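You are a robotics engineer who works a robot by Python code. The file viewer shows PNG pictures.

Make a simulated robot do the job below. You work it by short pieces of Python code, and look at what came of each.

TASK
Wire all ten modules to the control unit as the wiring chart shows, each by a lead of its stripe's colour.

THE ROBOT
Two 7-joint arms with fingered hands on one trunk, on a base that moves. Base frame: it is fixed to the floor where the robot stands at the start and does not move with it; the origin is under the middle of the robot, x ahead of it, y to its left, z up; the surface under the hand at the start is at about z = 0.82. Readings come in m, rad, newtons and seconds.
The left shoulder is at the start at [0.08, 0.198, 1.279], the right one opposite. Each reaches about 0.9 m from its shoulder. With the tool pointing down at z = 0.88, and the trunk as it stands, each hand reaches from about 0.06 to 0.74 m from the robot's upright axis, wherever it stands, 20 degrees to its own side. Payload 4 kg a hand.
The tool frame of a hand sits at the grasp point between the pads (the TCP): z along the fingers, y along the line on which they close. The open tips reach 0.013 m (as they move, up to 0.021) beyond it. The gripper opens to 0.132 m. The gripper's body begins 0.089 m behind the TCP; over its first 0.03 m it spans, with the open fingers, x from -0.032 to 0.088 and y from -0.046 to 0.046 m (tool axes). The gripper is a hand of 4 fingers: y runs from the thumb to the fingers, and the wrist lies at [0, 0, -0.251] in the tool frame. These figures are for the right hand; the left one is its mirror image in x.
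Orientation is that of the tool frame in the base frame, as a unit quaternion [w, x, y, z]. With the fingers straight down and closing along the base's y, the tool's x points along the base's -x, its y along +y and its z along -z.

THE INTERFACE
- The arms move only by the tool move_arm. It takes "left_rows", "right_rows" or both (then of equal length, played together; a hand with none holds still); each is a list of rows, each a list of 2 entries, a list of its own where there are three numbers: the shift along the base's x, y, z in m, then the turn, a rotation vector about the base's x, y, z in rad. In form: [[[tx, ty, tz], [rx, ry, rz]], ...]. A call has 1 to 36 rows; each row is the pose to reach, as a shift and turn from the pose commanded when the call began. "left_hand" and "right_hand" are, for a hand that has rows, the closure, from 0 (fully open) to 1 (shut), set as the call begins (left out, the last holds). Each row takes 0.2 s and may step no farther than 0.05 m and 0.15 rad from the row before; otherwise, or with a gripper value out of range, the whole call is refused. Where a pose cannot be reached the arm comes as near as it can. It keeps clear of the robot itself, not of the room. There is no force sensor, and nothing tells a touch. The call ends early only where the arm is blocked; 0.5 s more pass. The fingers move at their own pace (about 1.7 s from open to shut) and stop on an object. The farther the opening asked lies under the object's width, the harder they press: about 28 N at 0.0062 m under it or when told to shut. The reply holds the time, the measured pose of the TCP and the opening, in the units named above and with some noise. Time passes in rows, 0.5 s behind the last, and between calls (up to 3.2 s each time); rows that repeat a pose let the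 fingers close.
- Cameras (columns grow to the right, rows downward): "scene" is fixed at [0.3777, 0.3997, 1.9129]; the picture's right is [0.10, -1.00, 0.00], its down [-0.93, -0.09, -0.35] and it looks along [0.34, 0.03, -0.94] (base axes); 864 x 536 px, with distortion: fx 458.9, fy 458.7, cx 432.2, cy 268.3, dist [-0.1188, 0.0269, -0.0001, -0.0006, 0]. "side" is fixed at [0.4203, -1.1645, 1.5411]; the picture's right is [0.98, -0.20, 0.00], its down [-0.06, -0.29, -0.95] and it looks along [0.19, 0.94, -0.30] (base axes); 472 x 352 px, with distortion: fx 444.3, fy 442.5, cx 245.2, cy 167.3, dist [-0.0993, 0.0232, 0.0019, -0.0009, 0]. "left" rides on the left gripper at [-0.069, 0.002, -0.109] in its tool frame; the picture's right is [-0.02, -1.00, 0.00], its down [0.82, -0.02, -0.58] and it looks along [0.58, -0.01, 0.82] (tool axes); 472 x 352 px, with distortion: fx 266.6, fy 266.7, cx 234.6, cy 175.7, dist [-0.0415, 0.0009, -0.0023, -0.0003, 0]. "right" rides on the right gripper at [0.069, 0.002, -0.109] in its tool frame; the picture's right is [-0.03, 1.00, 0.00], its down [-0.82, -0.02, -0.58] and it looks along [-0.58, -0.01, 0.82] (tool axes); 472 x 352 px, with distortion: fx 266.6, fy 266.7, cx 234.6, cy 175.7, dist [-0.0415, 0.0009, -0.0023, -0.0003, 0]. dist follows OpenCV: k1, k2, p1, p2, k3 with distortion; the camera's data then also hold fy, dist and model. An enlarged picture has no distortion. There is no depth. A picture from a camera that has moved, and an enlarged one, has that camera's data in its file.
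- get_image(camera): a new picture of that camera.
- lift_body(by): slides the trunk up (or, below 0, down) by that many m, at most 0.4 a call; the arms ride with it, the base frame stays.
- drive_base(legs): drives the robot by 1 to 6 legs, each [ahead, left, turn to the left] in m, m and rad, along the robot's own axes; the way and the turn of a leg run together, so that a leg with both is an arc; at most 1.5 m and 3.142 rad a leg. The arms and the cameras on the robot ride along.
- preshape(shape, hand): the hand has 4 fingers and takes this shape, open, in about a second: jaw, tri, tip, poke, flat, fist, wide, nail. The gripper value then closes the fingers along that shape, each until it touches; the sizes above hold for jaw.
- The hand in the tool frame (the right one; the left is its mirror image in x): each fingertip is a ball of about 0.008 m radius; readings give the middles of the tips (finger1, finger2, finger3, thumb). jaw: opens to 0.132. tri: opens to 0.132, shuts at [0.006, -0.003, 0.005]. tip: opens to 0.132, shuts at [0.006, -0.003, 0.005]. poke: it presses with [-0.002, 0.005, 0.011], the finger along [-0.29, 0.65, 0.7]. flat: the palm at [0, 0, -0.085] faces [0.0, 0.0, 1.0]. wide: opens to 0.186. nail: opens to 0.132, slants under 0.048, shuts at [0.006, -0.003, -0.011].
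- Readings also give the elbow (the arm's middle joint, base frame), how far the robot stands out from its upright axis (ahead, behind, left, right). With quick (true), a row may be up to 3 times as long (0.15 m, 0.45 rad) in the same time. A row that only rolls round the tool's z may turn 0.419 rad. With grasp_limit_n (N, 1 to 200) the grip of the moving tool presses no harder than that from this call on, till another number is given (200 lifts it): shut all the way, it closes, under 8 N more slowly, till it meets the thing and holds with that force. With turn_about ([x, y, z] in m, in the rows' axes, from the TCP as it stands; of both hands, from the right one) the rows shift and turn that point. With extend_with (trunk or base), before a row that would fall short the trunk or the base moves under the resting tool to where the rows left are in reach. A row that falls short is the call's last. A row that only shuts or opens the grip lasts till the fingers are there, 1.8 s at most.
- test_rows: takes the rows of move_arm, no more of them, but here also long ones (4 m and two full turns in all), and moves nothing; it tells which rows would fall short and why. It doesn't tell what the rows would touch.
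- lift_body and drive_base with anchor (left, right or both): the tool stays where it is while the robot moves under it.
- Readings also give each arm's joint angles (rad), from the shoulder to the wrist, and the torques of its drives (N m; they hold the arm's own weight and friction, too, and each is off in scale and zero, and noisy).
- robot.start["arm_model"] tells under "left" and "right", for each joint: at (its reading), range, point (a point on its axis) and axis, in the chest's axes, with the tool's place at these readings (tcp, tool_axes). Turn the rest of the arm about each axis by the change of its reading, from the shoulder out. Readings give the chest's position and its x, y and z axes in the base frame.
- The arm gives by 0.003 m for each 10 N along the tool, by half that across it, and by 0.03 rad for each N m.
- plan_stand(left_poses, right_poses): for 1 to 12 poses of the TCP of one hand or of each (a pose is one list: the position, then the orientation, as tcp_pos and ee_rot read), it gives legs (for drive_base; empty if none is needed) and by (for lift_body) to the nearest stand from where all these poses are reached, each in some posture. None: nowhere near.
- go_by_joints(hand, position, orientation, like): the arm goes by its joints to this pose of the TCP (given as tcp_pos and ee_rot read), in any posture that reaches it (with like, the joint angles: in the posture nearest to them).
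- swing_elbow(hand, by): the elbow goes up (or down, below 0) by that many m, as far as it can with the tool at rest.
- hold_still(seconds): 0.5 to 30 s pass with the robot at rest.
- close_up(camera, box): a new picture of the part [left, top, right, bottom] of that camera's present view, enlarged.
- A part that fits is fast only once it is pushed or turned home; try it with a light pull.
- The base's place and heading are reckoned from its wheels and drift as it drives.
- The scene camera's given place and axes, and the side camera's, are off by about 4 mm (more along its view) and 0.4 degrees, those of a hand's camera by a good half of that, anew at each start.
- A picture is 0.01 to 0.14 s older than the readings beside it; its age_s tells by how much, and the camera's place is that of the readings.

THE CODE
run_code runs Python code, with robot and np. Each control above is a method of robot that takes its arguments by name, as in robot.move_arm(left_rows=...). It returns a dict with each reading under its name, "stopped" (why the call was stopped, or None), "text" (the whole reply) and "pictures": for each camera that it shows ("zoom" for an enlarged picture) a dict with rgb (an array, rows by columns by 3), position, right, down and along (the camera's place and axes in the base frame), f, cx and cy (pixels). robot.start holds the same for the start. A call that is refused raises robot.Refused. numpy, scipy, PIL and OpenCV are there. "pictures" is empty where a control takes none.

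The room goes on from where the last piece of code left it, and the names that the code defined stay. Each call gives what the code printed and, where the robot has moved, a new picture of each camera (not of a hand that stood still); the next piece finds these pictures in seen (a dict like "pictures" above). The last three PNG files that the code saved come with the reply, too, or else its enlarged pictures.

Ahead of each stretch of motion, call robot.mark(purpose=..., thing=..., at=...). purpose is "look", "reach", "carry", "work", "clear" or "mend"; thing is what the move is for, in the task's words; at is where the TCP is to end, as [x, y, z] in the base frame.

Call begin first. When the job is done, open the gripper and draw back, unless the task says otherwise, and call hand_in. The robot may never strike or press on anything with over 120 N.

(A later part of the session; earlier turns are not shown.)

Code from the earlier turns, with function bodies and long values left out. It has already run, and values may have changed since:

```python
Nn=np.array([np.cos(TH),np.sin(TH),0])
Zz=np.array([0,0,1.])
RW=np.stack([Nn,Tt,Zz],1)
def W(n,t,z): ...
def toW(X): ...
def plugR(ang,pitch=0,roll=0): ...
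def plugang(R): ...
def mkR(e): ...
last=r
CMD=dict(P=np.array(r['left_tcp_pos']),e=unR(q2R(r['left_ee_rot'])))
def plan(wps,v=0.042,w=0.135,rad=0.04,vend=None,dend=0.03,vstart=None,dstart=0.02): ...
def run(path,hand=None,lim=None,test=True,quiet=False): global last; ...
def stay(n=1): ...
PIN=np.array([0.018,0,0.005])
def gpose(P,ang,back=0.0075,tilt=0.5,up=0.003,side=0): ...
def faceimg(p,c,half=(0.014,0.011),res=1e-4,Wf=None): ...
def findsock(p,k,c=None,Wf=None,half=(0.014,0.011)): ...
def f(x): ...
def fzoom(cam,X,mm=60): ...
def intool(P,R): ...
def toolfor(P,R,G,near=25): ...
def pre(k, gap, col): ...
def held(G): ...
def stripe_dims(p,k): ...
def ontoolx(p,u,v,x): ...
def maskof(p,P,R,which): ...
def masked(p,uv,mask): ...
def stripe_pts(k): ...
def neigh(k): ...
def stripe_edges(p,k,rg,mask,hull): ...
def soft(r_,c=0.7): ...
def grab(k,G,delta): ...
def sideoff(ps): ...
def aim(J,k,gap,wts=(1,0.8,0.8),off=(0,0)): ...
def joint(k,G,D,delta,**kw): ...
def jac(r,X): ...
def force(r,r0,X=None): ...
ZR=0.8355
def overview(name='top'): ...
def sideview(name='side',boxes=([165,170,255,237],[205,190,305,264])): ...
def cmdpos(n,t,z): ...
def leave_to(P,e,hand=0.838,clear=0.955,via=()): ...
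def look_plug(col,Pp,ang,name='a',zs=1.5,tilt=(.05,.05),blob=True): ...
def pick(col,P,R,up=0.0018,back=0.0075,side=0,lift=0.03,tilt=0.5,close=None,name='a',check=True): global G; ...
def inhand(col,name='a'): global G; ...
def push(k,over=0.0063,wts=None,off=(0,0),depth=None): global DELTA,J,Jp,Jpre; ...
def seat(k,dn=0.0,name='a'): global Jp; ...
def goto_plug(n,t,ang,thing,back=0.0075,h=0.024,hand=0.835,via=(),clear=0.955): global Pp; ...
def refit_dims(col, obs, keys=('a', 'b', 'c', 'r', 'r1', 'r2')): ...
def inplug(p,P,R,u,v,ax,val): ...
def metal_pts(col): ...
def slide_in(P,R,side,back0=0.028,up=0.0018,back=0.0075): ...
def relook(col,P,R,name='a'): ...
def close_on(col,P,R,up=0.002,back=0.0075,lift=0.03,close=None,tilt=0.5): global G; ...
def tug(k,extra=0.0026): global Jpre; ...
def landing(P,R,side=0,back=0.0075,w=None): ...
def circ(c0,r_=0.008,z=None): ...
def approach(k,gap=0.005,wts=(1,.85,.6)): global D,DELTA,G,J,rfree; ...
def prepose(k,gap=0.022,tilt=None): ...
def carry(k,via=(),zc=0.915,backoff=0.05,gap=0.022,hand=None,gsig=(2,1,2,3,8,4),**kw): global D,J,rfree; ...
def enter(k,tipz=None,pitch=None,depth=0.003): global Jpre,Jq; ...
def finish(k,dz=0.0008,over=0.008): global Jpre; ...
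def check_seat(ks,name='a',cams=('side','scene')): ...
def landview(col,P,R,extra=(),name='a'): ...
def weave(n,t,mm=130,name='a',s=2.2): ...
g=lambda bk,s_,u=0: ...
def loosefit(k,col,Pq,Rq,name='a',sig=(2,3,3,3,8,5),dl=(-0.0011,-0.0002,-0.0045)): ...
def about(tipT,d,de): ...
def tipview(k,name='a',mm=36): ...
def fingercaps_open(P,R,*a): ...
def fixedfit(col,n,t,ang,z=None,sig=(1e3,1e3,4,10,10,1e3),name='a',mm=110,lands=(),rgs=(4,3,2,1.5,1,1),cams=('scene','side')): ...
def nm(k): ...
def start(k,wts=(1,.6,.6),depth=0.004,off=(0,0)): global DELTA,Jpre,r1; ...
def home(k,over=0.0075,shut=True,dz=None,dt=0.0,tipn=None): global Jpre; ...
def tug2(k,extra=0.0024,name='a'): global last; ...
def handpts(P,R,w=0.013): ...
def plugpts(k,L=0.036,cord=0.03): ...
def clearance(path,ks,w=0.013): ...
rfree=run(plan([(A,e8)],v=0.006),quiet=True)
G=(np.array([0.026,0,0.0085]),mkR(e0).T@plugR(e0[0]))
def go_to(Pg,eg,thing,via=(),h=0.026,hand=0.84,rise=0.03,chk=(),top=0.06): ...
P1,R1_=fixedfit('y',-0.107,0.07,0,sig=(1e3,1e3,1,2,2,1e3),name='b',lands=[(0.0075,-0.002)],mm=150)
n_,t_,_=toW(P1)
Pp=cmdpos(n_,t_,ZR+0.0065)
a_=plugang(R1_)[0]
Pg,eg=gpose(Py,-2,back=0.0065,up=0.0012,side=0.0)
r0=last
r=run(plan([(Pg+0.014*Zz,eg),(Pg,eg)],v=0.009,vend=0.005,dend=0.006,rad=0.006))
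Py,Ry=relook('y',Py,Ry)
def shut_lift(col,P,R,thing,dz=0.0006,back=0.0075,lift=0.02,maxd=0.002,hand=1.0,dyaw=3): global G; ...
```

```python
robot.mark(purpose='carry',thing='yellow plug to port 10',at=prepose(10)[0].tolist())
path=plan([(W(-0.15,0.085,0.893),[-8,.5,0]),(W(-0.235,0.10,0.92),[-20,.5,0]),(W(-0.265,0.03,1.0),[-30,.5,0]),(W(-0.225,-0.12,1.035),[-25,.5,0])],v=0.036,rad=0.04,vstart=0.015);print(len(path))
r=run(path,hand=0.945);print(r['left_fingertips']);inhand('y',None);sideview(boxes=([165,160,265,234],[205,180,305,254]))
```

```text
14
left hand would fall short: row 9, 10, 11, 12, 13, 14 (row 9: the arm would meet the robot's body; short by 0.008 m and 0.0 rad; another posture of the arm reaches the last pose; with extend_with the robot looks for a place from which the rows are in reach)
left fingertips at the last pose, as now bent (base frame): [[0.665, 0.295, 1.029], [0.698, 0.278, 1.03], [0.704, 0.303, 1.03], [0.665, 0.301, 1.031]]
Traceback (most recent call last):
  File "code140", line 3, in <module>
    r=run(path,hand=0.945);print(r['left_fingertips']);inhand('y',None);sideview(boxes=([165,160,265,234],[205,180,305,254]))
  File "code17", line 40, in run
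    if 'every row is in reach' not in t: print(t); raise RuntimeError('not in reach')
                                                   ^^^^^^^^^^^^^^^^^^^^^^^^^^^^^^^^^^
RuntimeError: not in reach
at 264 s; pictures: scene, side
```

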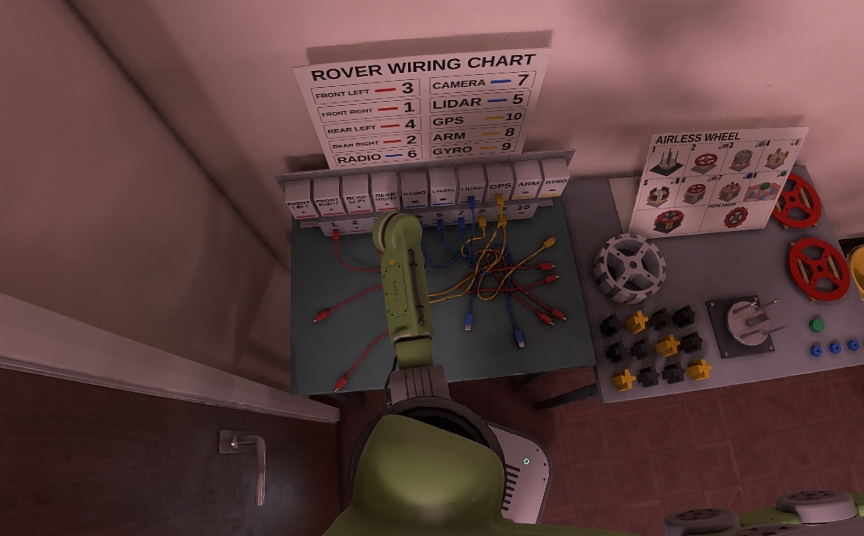

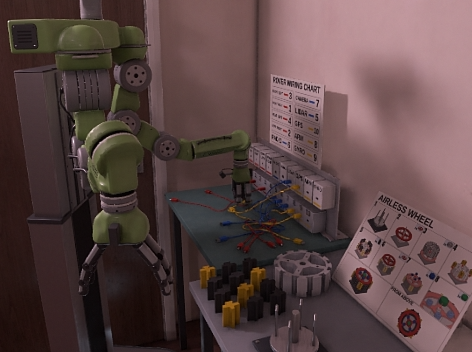

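```python
path=plan([(W(-0.15,0.085,0.893),[-8,.5,0]),(W(-0.225,0.10,0.915),[-20,.5,0]),(W(-0.225,0.03,0.985),[-30,.5,0]),(W(-0.195,-0.12,1.035),[-25,.5,0])],v=0.036,rad=0.04,vstart=0.015);print(len(path))
r=run(path,hand=0.945);print(r['left_fingertips']);inhand('y',None);sideview(boxes=([165,160,265,234],[205,180,305,254]))
```

```text
13
t 266.9 stop None W [-0.1962 -0.1206  1.0358] e [-25.18   0.68   0.08] err mm [-1.21 -0.63  0.8 ] w 0.0085 q [-0.017, -0.489, 1.548, 0.904, 1.021, -2.548, -0.522] cz 1.4016
[[-0.0179, 0.0119, 0.0053], [0.0179, 0.0138, 0.0061], [0.019, -0.0132, 0.0061], [-0.0183, -0.0115, 0.0049]]
G [24.15  0.12  7.17] ypr [-0.11 13.29  0.05] {'med': 0.51, 'n': 73, 'sd': [0.33, 0.15, 0.5, 1.05, 2.23, 0.27]} [[-0.0179, 0.0119, 0.0053], [0.0179, 0.0138, 0.0061], [0.019, -0.0132, 0.0061], [-0.0183, -0.0115, 0.0049]]
at 267 s; pictures: scene, left, side, side.png
```

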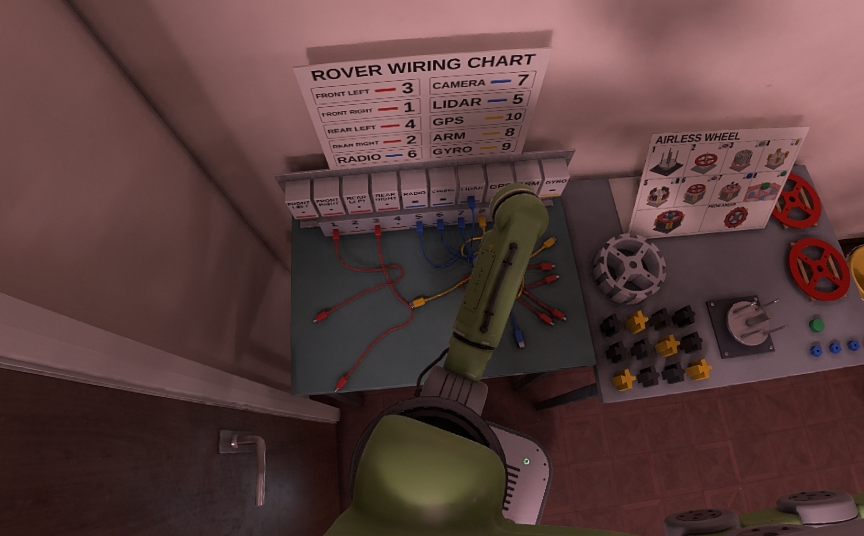

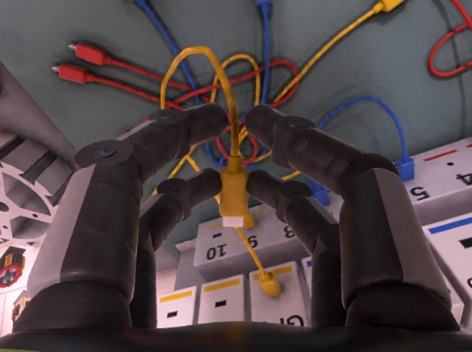

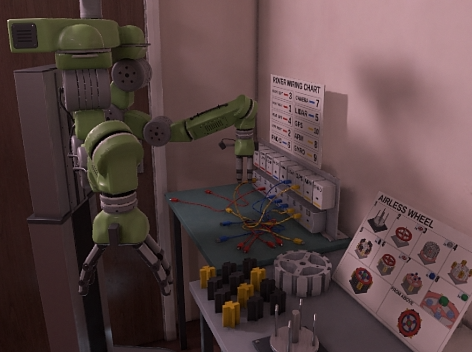

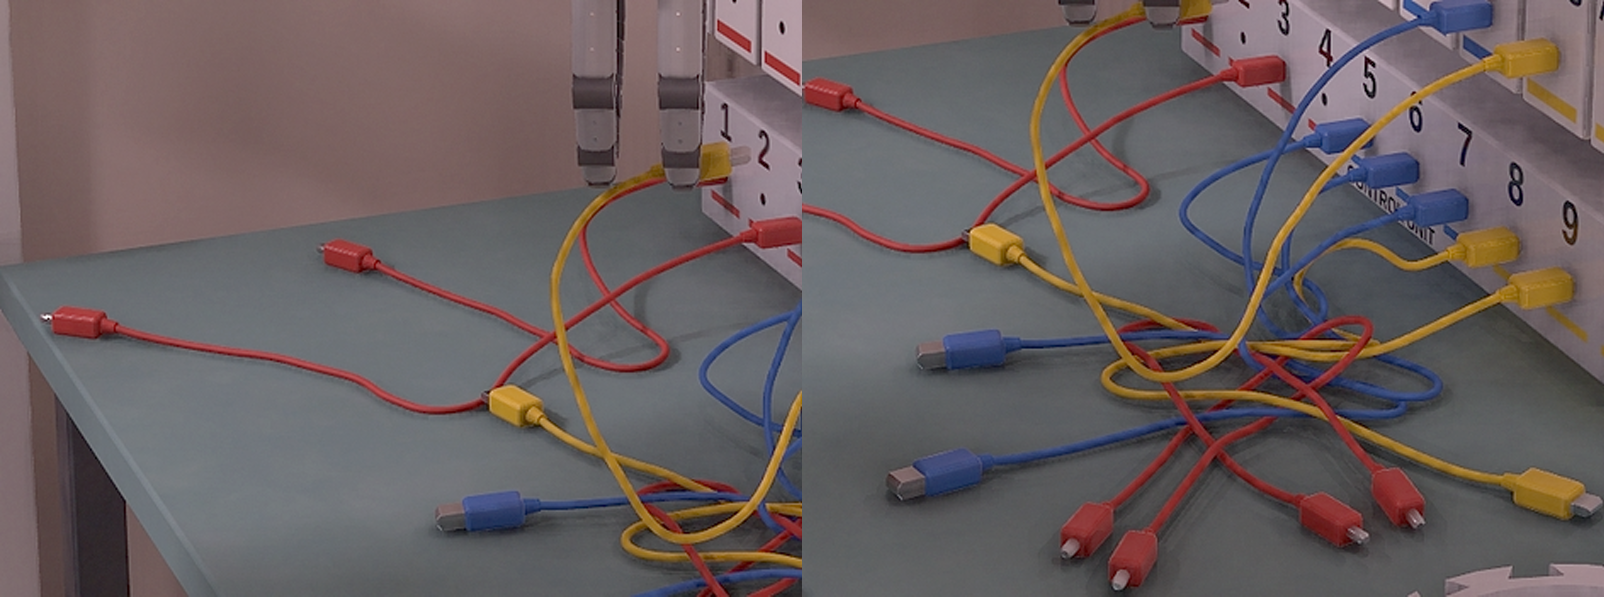

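```python
carry(10,via=[(W(-0.16,-0.235,1.0),[-8,0,0])],backoff=0.045,zc=0.915,gsig=(1.5,.7,1,2,8,3),v=0.035); sideview(boxes=([185,170,285,244],[215,185,315,259]))
```

```text
12 rows
t 269.9 stop None W [-0.0674 -0.233   0.8882] e [ 0.19 -1.04 -0.01] err mm [-0.15  0.91  0.91] w 0.008 q [-0.091, 0.569, 0.511, 0.365, 0.552, -1.754, -0.485] cz 1.4024
[[-0.0179, 0.0119, 0.0053], [0.0176, 0.0128, 0.0059], [0.019, -0.0132, 0.0061], [-0.0183, -0.0115, 0.0049]]
tip-socket mm [-21.78  -0.26  -0.53] sd [0.35 0.14 0.63] plug ypr [-0.49 11.61  0.59] sd(r,p,y) [0.88 1.33 0.17]
  delta [-0.16 -0.04 -4.04] drot [ 0.34 -0.21  0.25] G [23.69  0.29  6.98] dG [-0.46  0.17 -0.18  0.11  0.4  -0.67] bias [-0.69 -0.05  0.25] res [(86, 0.33), (13, 0.07), (38, 0.5), (2, 0.32)]
at 270 s; pictures: scene, left, side, a.png, side.png
```

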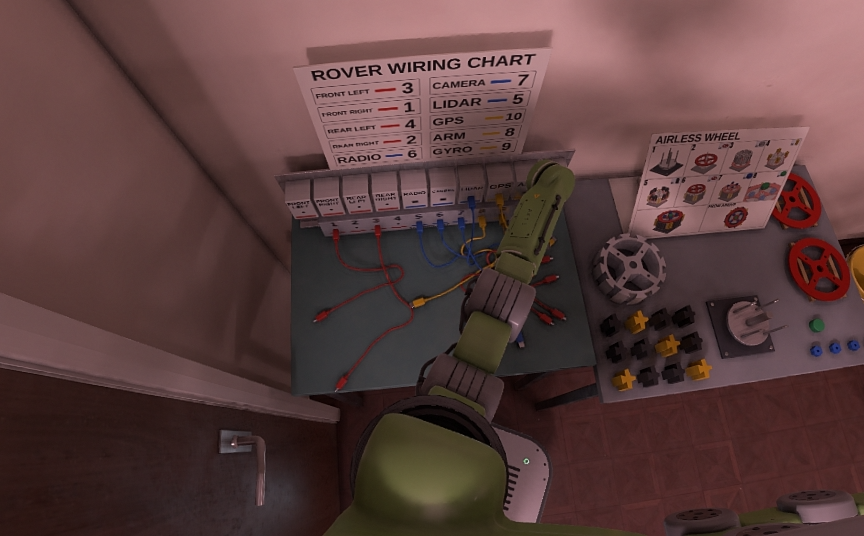

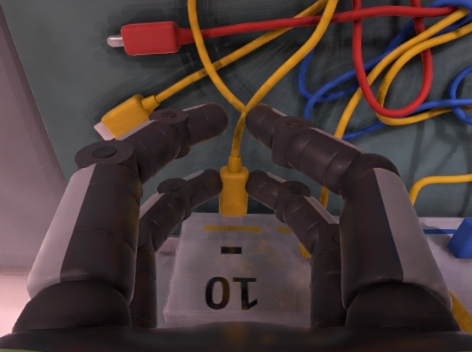

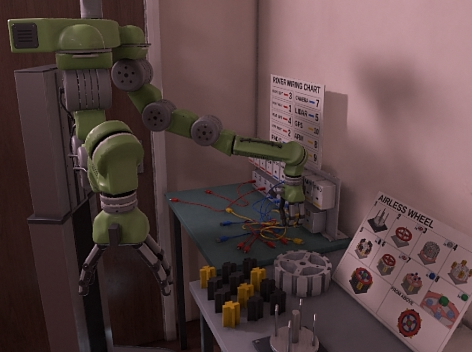

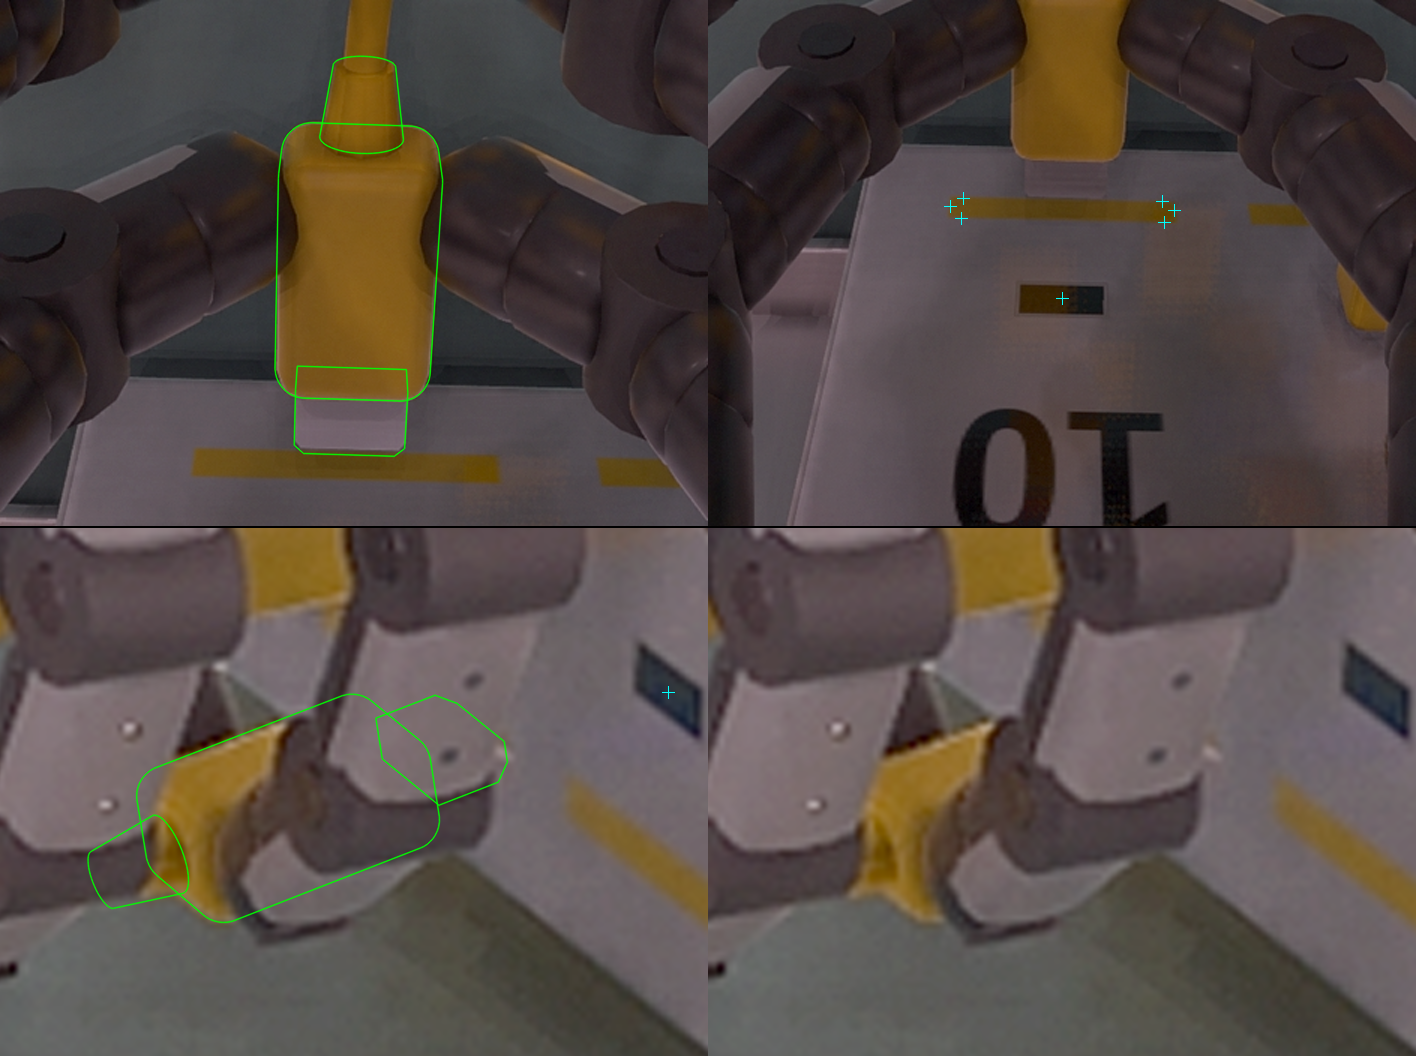

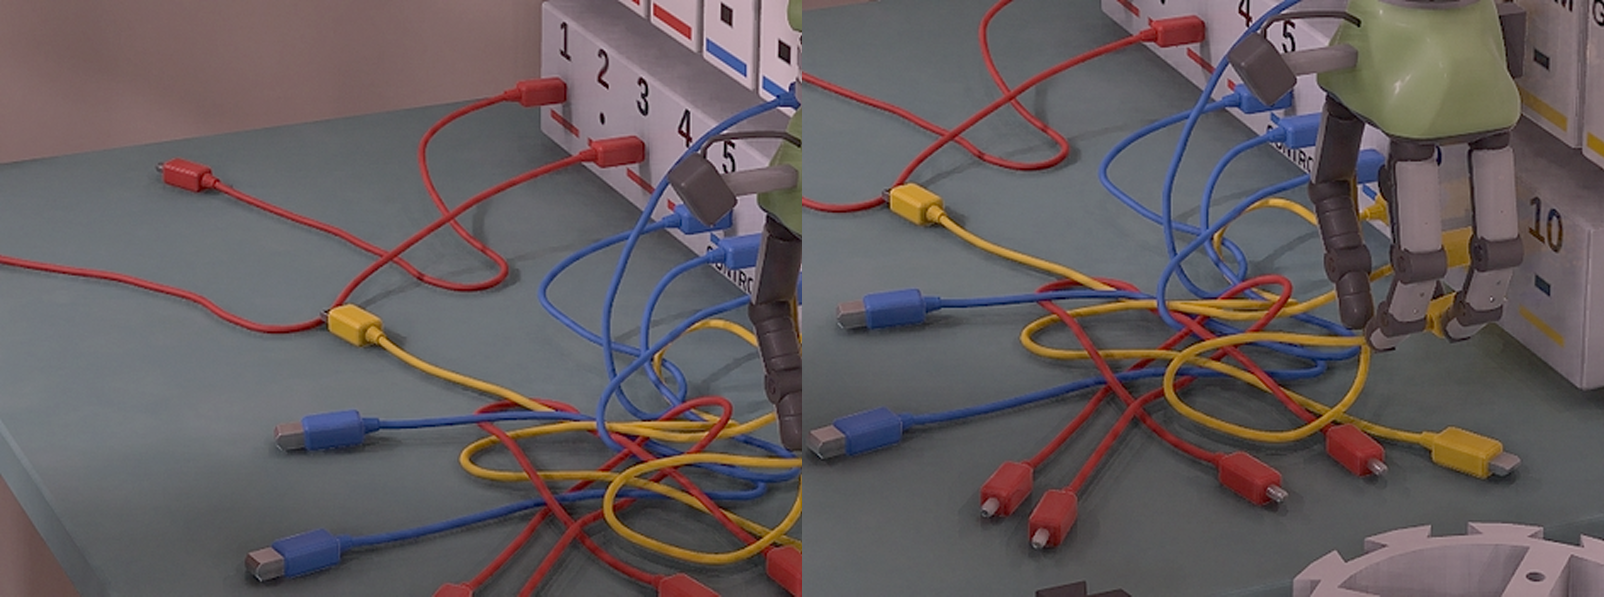

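```python
robot.mark(purpose='carry',thing='yellow plug to port 10',at=(CMD['P']+0.017*Nn).tolist())
approach(10,0.005,wts=(1,0,0.5));tipview(10,'b',mm=40)
```

```text
t 271.2 stop None W [-0.0515 -0.2325  0.8878] e [ 0.53 -1.07 -0.35] err mm [-1.02  1.48 -0.02] w 0.008 q [-0.073, 0.696, 0.389, 0.318, 0.532, -1.696, -0.522] cz 1.4024
socket not found
tip-socket mm [-5.09  0.22  0.34] sd [0.34 0.26 0.65] plug ypr [ 0.06 12.28 -0.23] sd(r,p,y) [0.92 1.33 0.19]
  delta [-0.17  0.15 -3.9 ] drot [-0.05 -0.06  0.13] G [23.68  0.19  6.97] dG [-0.01 -0.1  -0.01 -0.11 -0.83  0.1 ] bias [-0.82 -0.18 -0.02] res [(80, 0.38), (14, 0.14), (9, 0.23)]
at 271 s; pictures: scene, left, side, a.png, b.png
```

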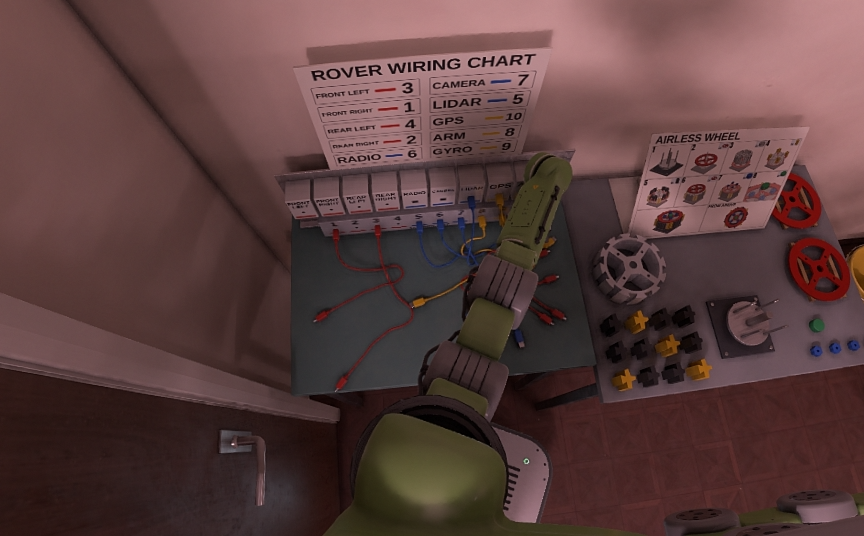

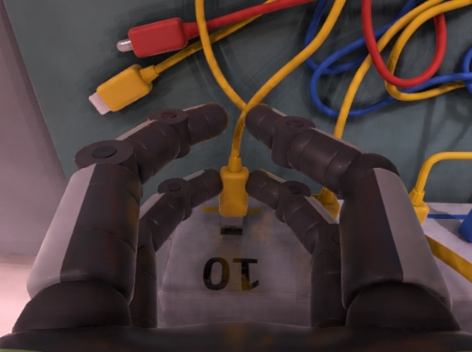

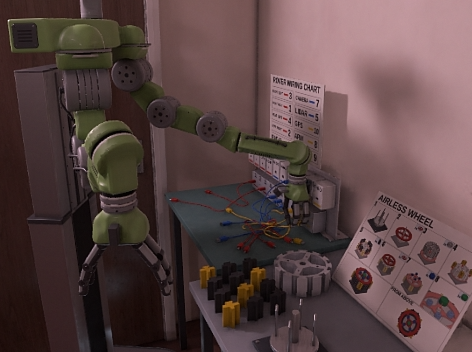

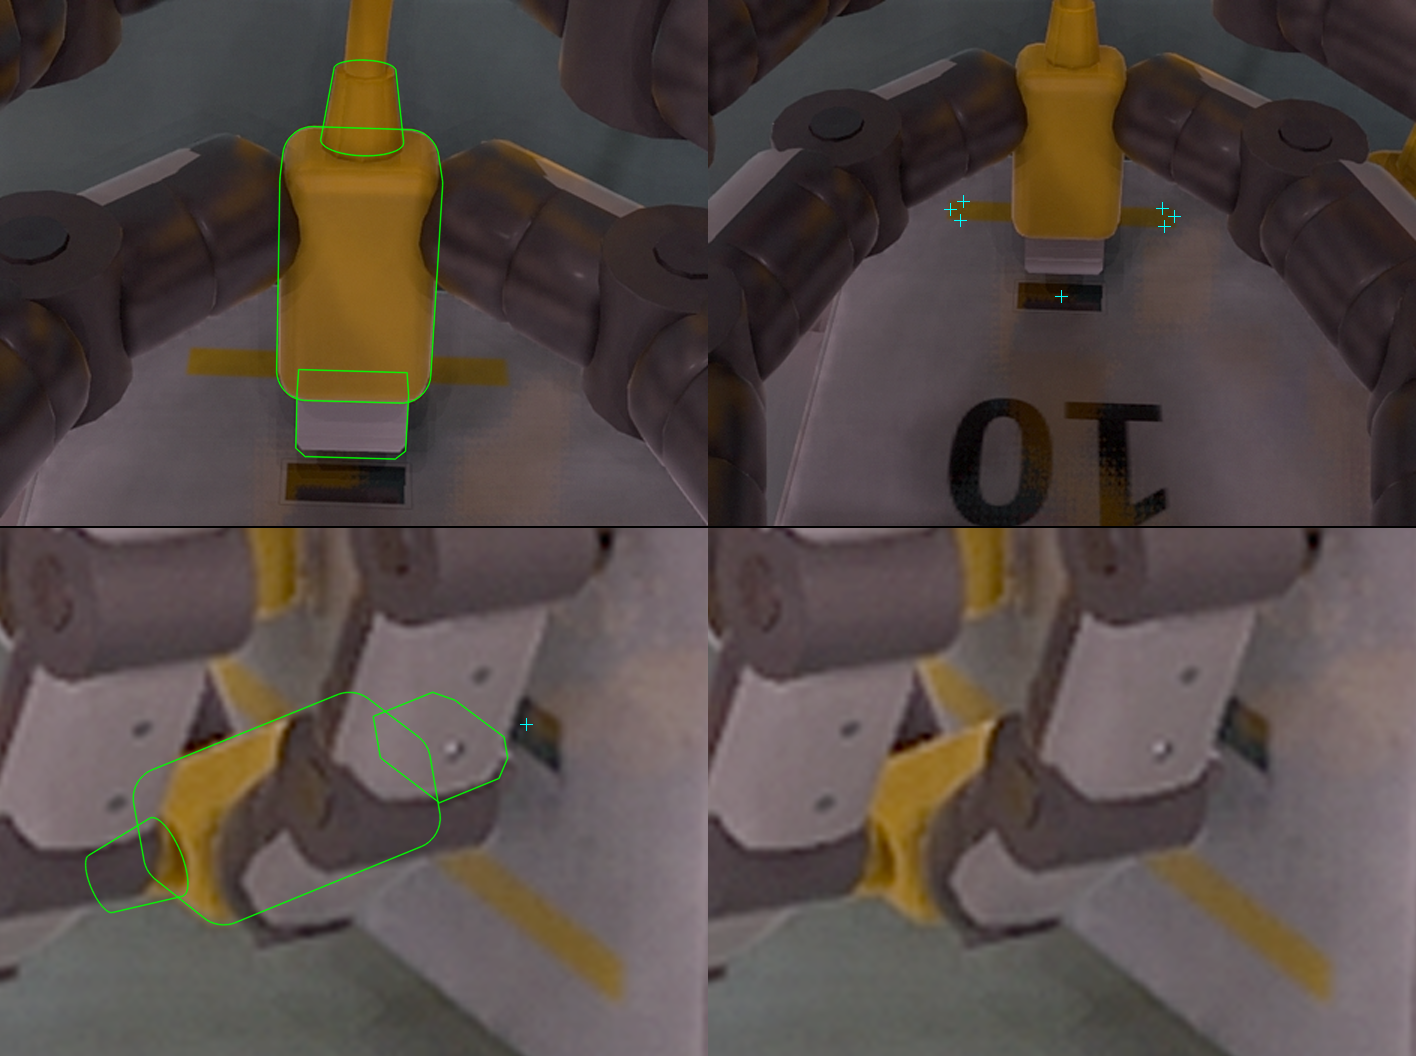

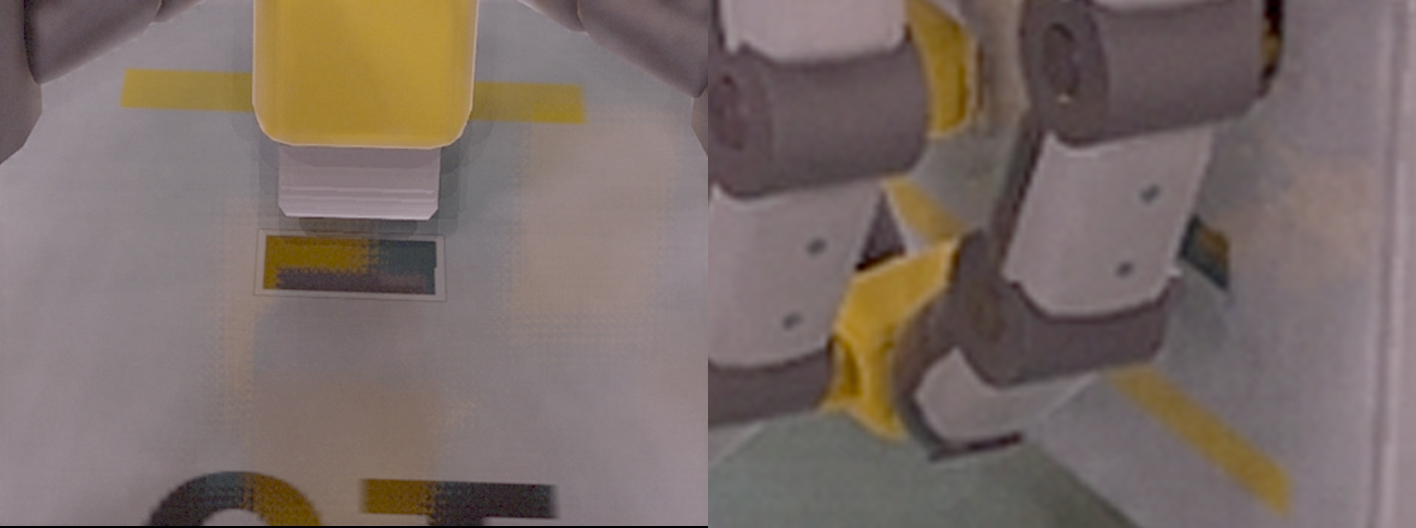

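```python
robot.mark(purpose='work',thing='set the plug into port 10',at=(CMD['P']+0.013*Nn).tolist())
A=CMD['P']+RW@np.array([0.0025,-0.0004,0.0005]);r=run(np.array([np.r_[A,CMD['e']],np.r_[A+0.0028*Nn,CMD['e']]]));print(force(r,rfree));tipview(10,'b',mm=30)
```

```text
t 272.2 stop None W [-0.0462 -0.234   0.8876] e [ 0.53 -1.07 -0.35] err mm [-1.    0.41 -0.72] w 0.008 q [-0.07, 0.749, 0.333, 0.302, 0.522, -1.67, -0.538] cz 1.4024
(array([ 0.4,  0.3, -0.3]), 2.6)
at 272 s; pictures: scene, left, side, b.png
```

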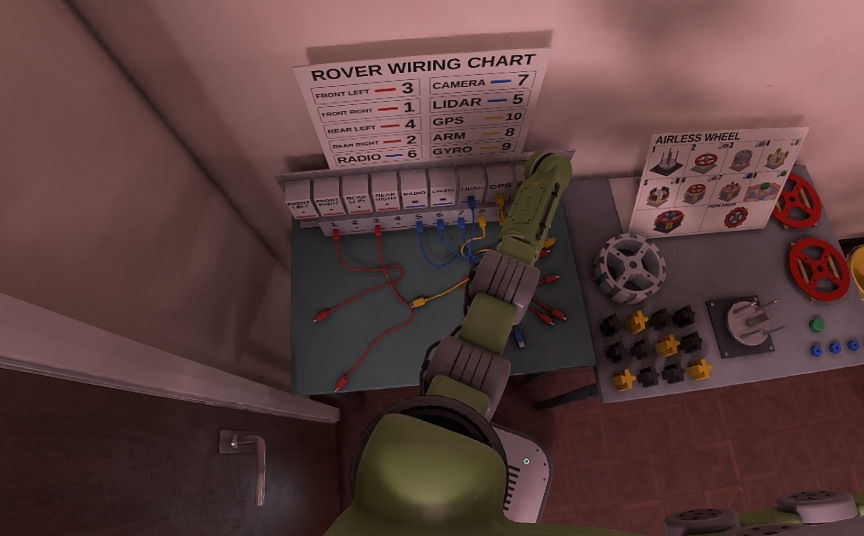

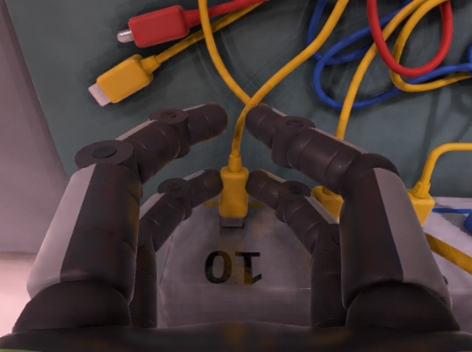

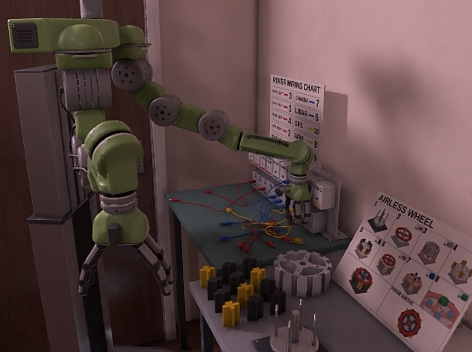

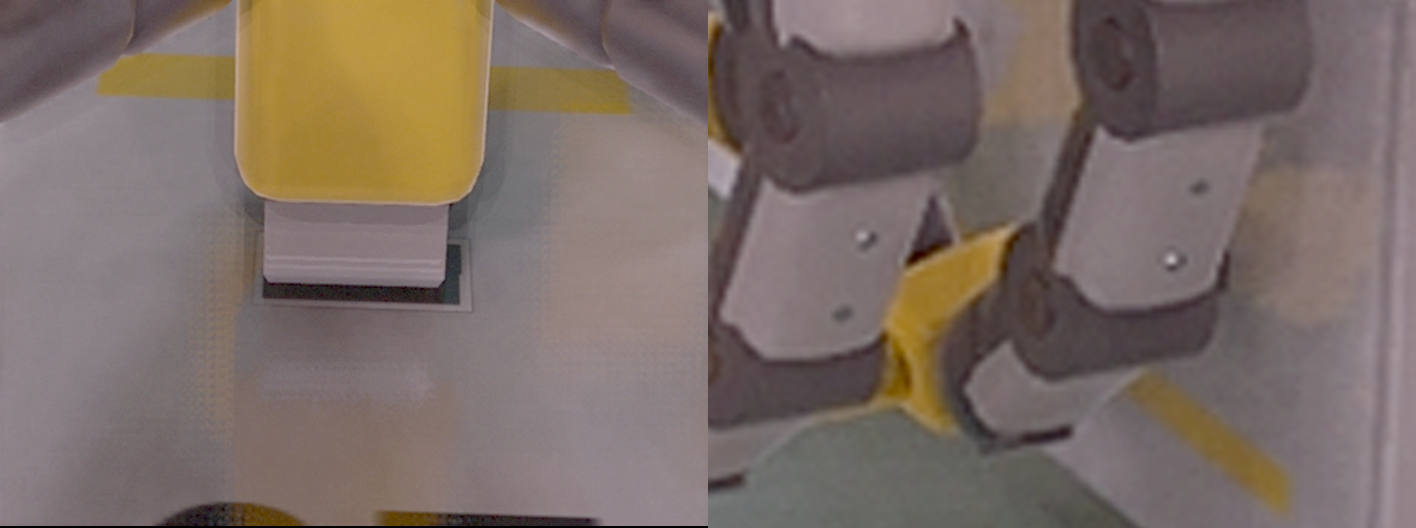

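```python
e0=CMD['e'].copy();A=CMD['P']+RW@np.array([0.0012,0.00035,0.0001]);B=A+RW@np.array([0.0022,0,0.0003])
r=run(np.array([np.r_[A,e0],np.r_[B,e0]]));print(force(r,rfree));tipview(10,'c',mm=30)
pinB=B+mkR(e0)@PIN;e1=np.array([e0[0],0.3,e0[2]]);C=pinB+RW@np.array([0.0018,0,0.028*np.sin(np.radians(11.5))])-mkR(e1)@PIN
Fb=force(r,rfree)[0][0]
if Fb<5:
    r=run(plan([(C,e1)],v=0.002,w=0.02));print(force(r,rfree),[t[1] for t in r['left_fingertips']])
    Jpre=dict(G=(np.array([0.0237,0.0002,0.0078]),mkR(e1).T@plugR(0,1)));seat(10,-0.001,'a');tipview(10,'b',mm=30)
```

```text
t 273.2 stop None W [-0.0434 -0.2328  0.8884] e [ 0.64 -1.17 -0.22] err mm [-1.62  1.23 -0.32] w 0.0079 q [-0.066, 0.78, 0.3, 0.291, 0.517, -1.658, -0.546] cz 1.4036
(array([ 4.8,  0. , -0.8]), 3.4)
t 274.9 stop None W [-0.0425 -0.2337  0.891 ] e [ 0.53 -0.    0.  ] err mm [-2.36  0.33 -2.89] w 0.0079 q [-0.073, 0.733, 0.353, 0.312, 0.508, -1.674, -0.532] cz 1.4036
(array([5.5, 0.3, 0.8]), 2.6) [0.0119, 0.0125, -0.0133, -0.0115]
tip-socket mm [ 2.69 -0.01  1.49] sd [0.43 0.45 0.6 ] plug ypr [ 0.13  5.74 -0.31] sd(r,p,y) [0.68 1.13 0.18]
  delta [-3.05 -0.2  -5.68] drot [-0.11  0.12  0.1 ] G [23.42  0.02  8.04] dG [-0.13 -0.18  0.24 -0.19 -4.87  0.01] bias [-0.48 -0.17  0.1 ] res [(82, 0.44), (11, 0.16), (1, 1.62)]
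at 275 s; pictures: scene, left, side, c.png, a.png, b.png
```

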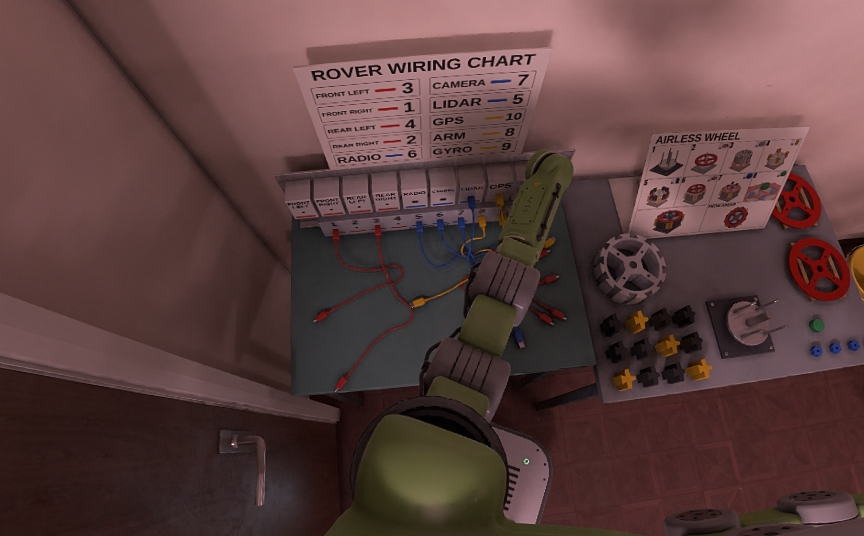

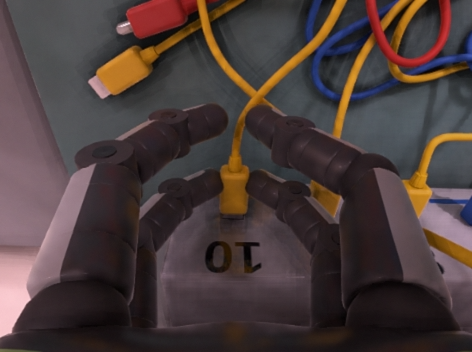

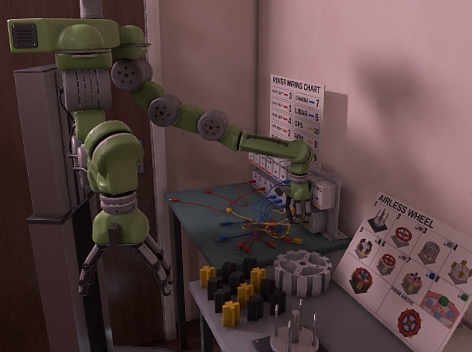

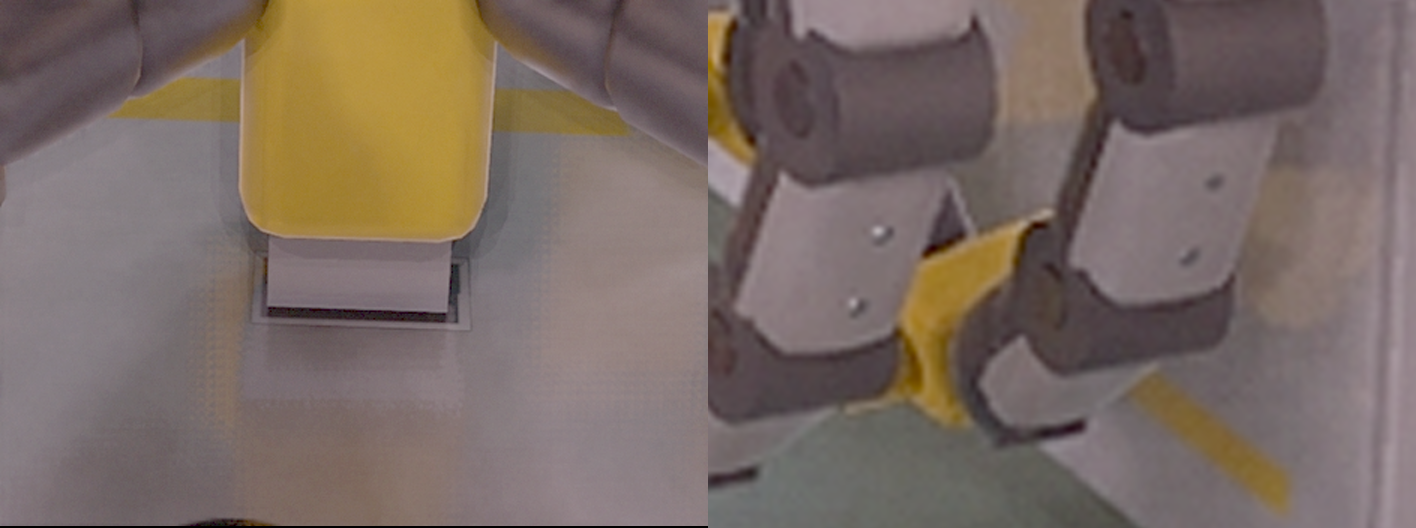

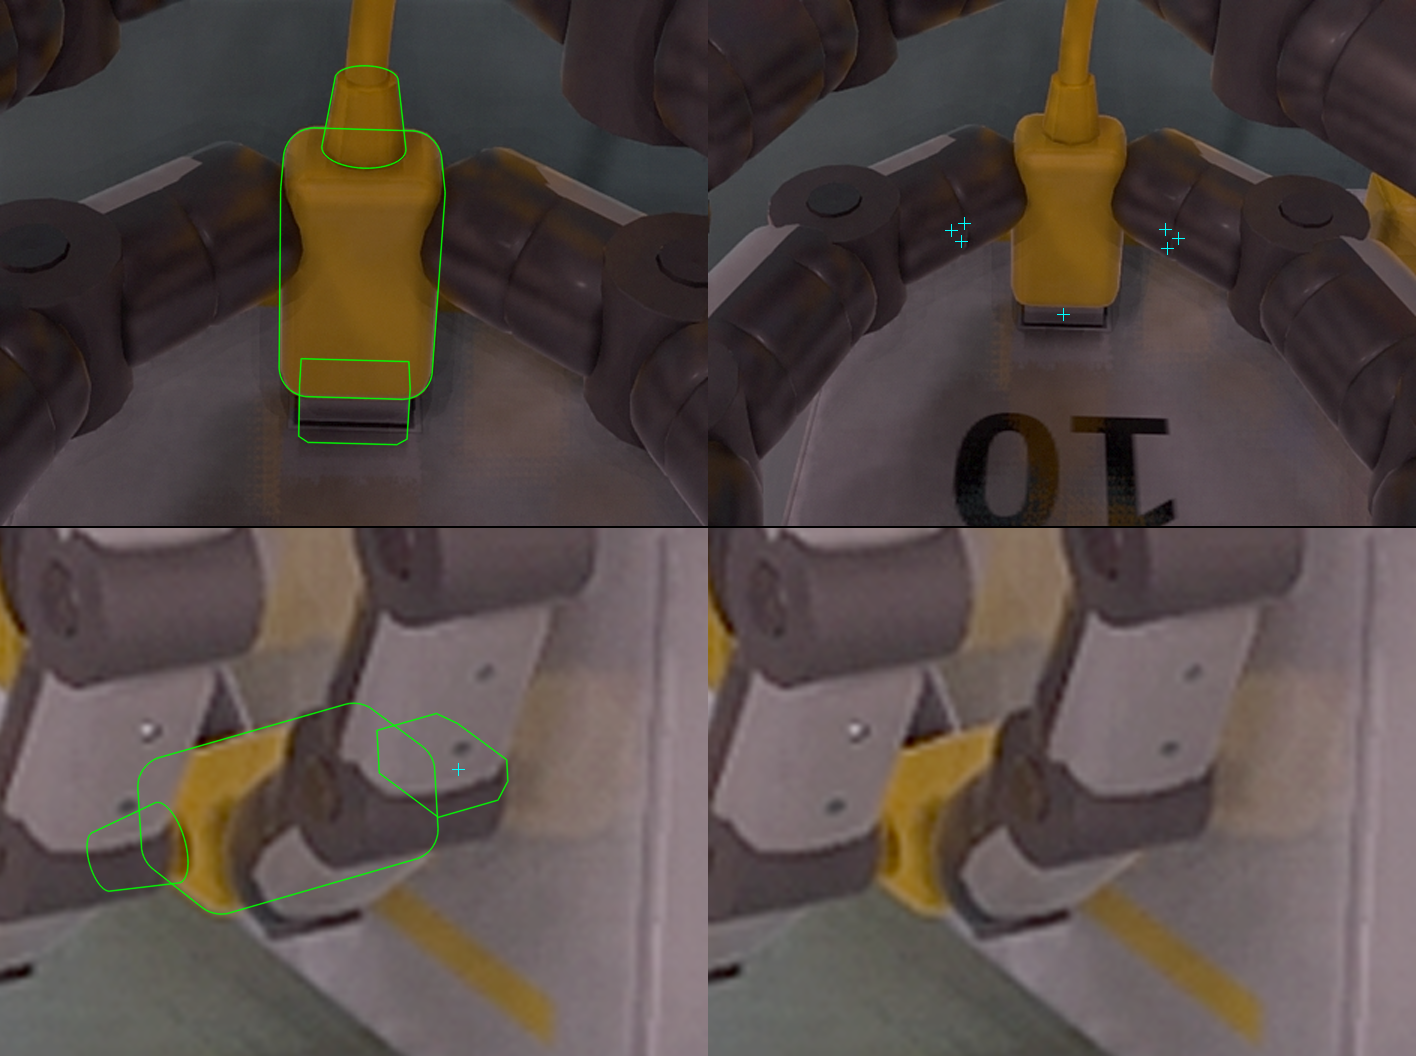

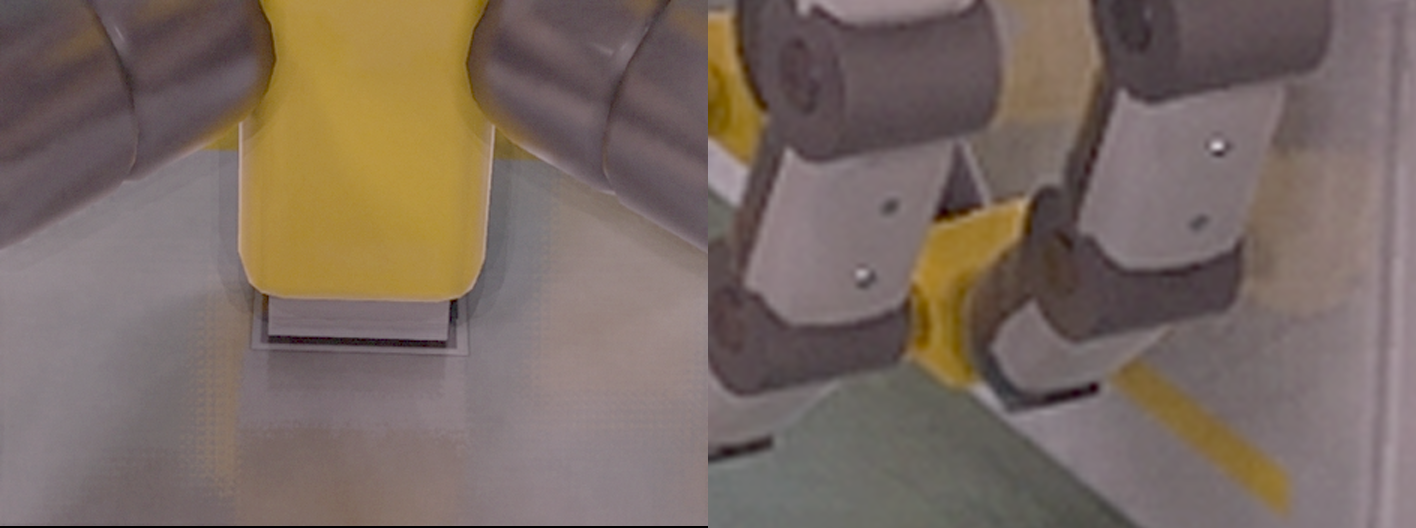

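```python
home(10,tipn=0.003,shut=False,over=0.0085,dz=0.002);tipview(10,'b',mm=50)
```

```text
t 276.4 stop None W [-0.0364 -0.2334  0.8921] e [ 0.42  0.1  -0.13] err mm [-7.59  0.65 -3.79] w 0.0079 q [-0.063, 0.81, 0.271, 0.291, 0.496, -1.635, -0.562] cz 1.4024
dz 2.0 d 11.3 push (array([16.7, -0.7, -2.7]), 3.4) [0.0119, 0.0125, -0.0126, -0.0115]
tip-socket mm [8.87 0.01 2.21] sd [0.44 0.45 0.57] plug ypr [-0.16  4.17 -0.47] sd(r,p,y) [0.65 1.03 0.18]
  delta [-7.8  -0.15 -5.86] drot [ 0.06 -0.   -0.11] G [22.89 -0.14  8.79] dG [ 0.75 -0.15  0.74 -0.53 -3.67 -0.06] bias [-0.39 -0.08 -0.08] res [(78, 0.35), (10, 0.15), (1, 0.71)]
at 276 s; pictures: scene, left, side, a.png, b.png
```

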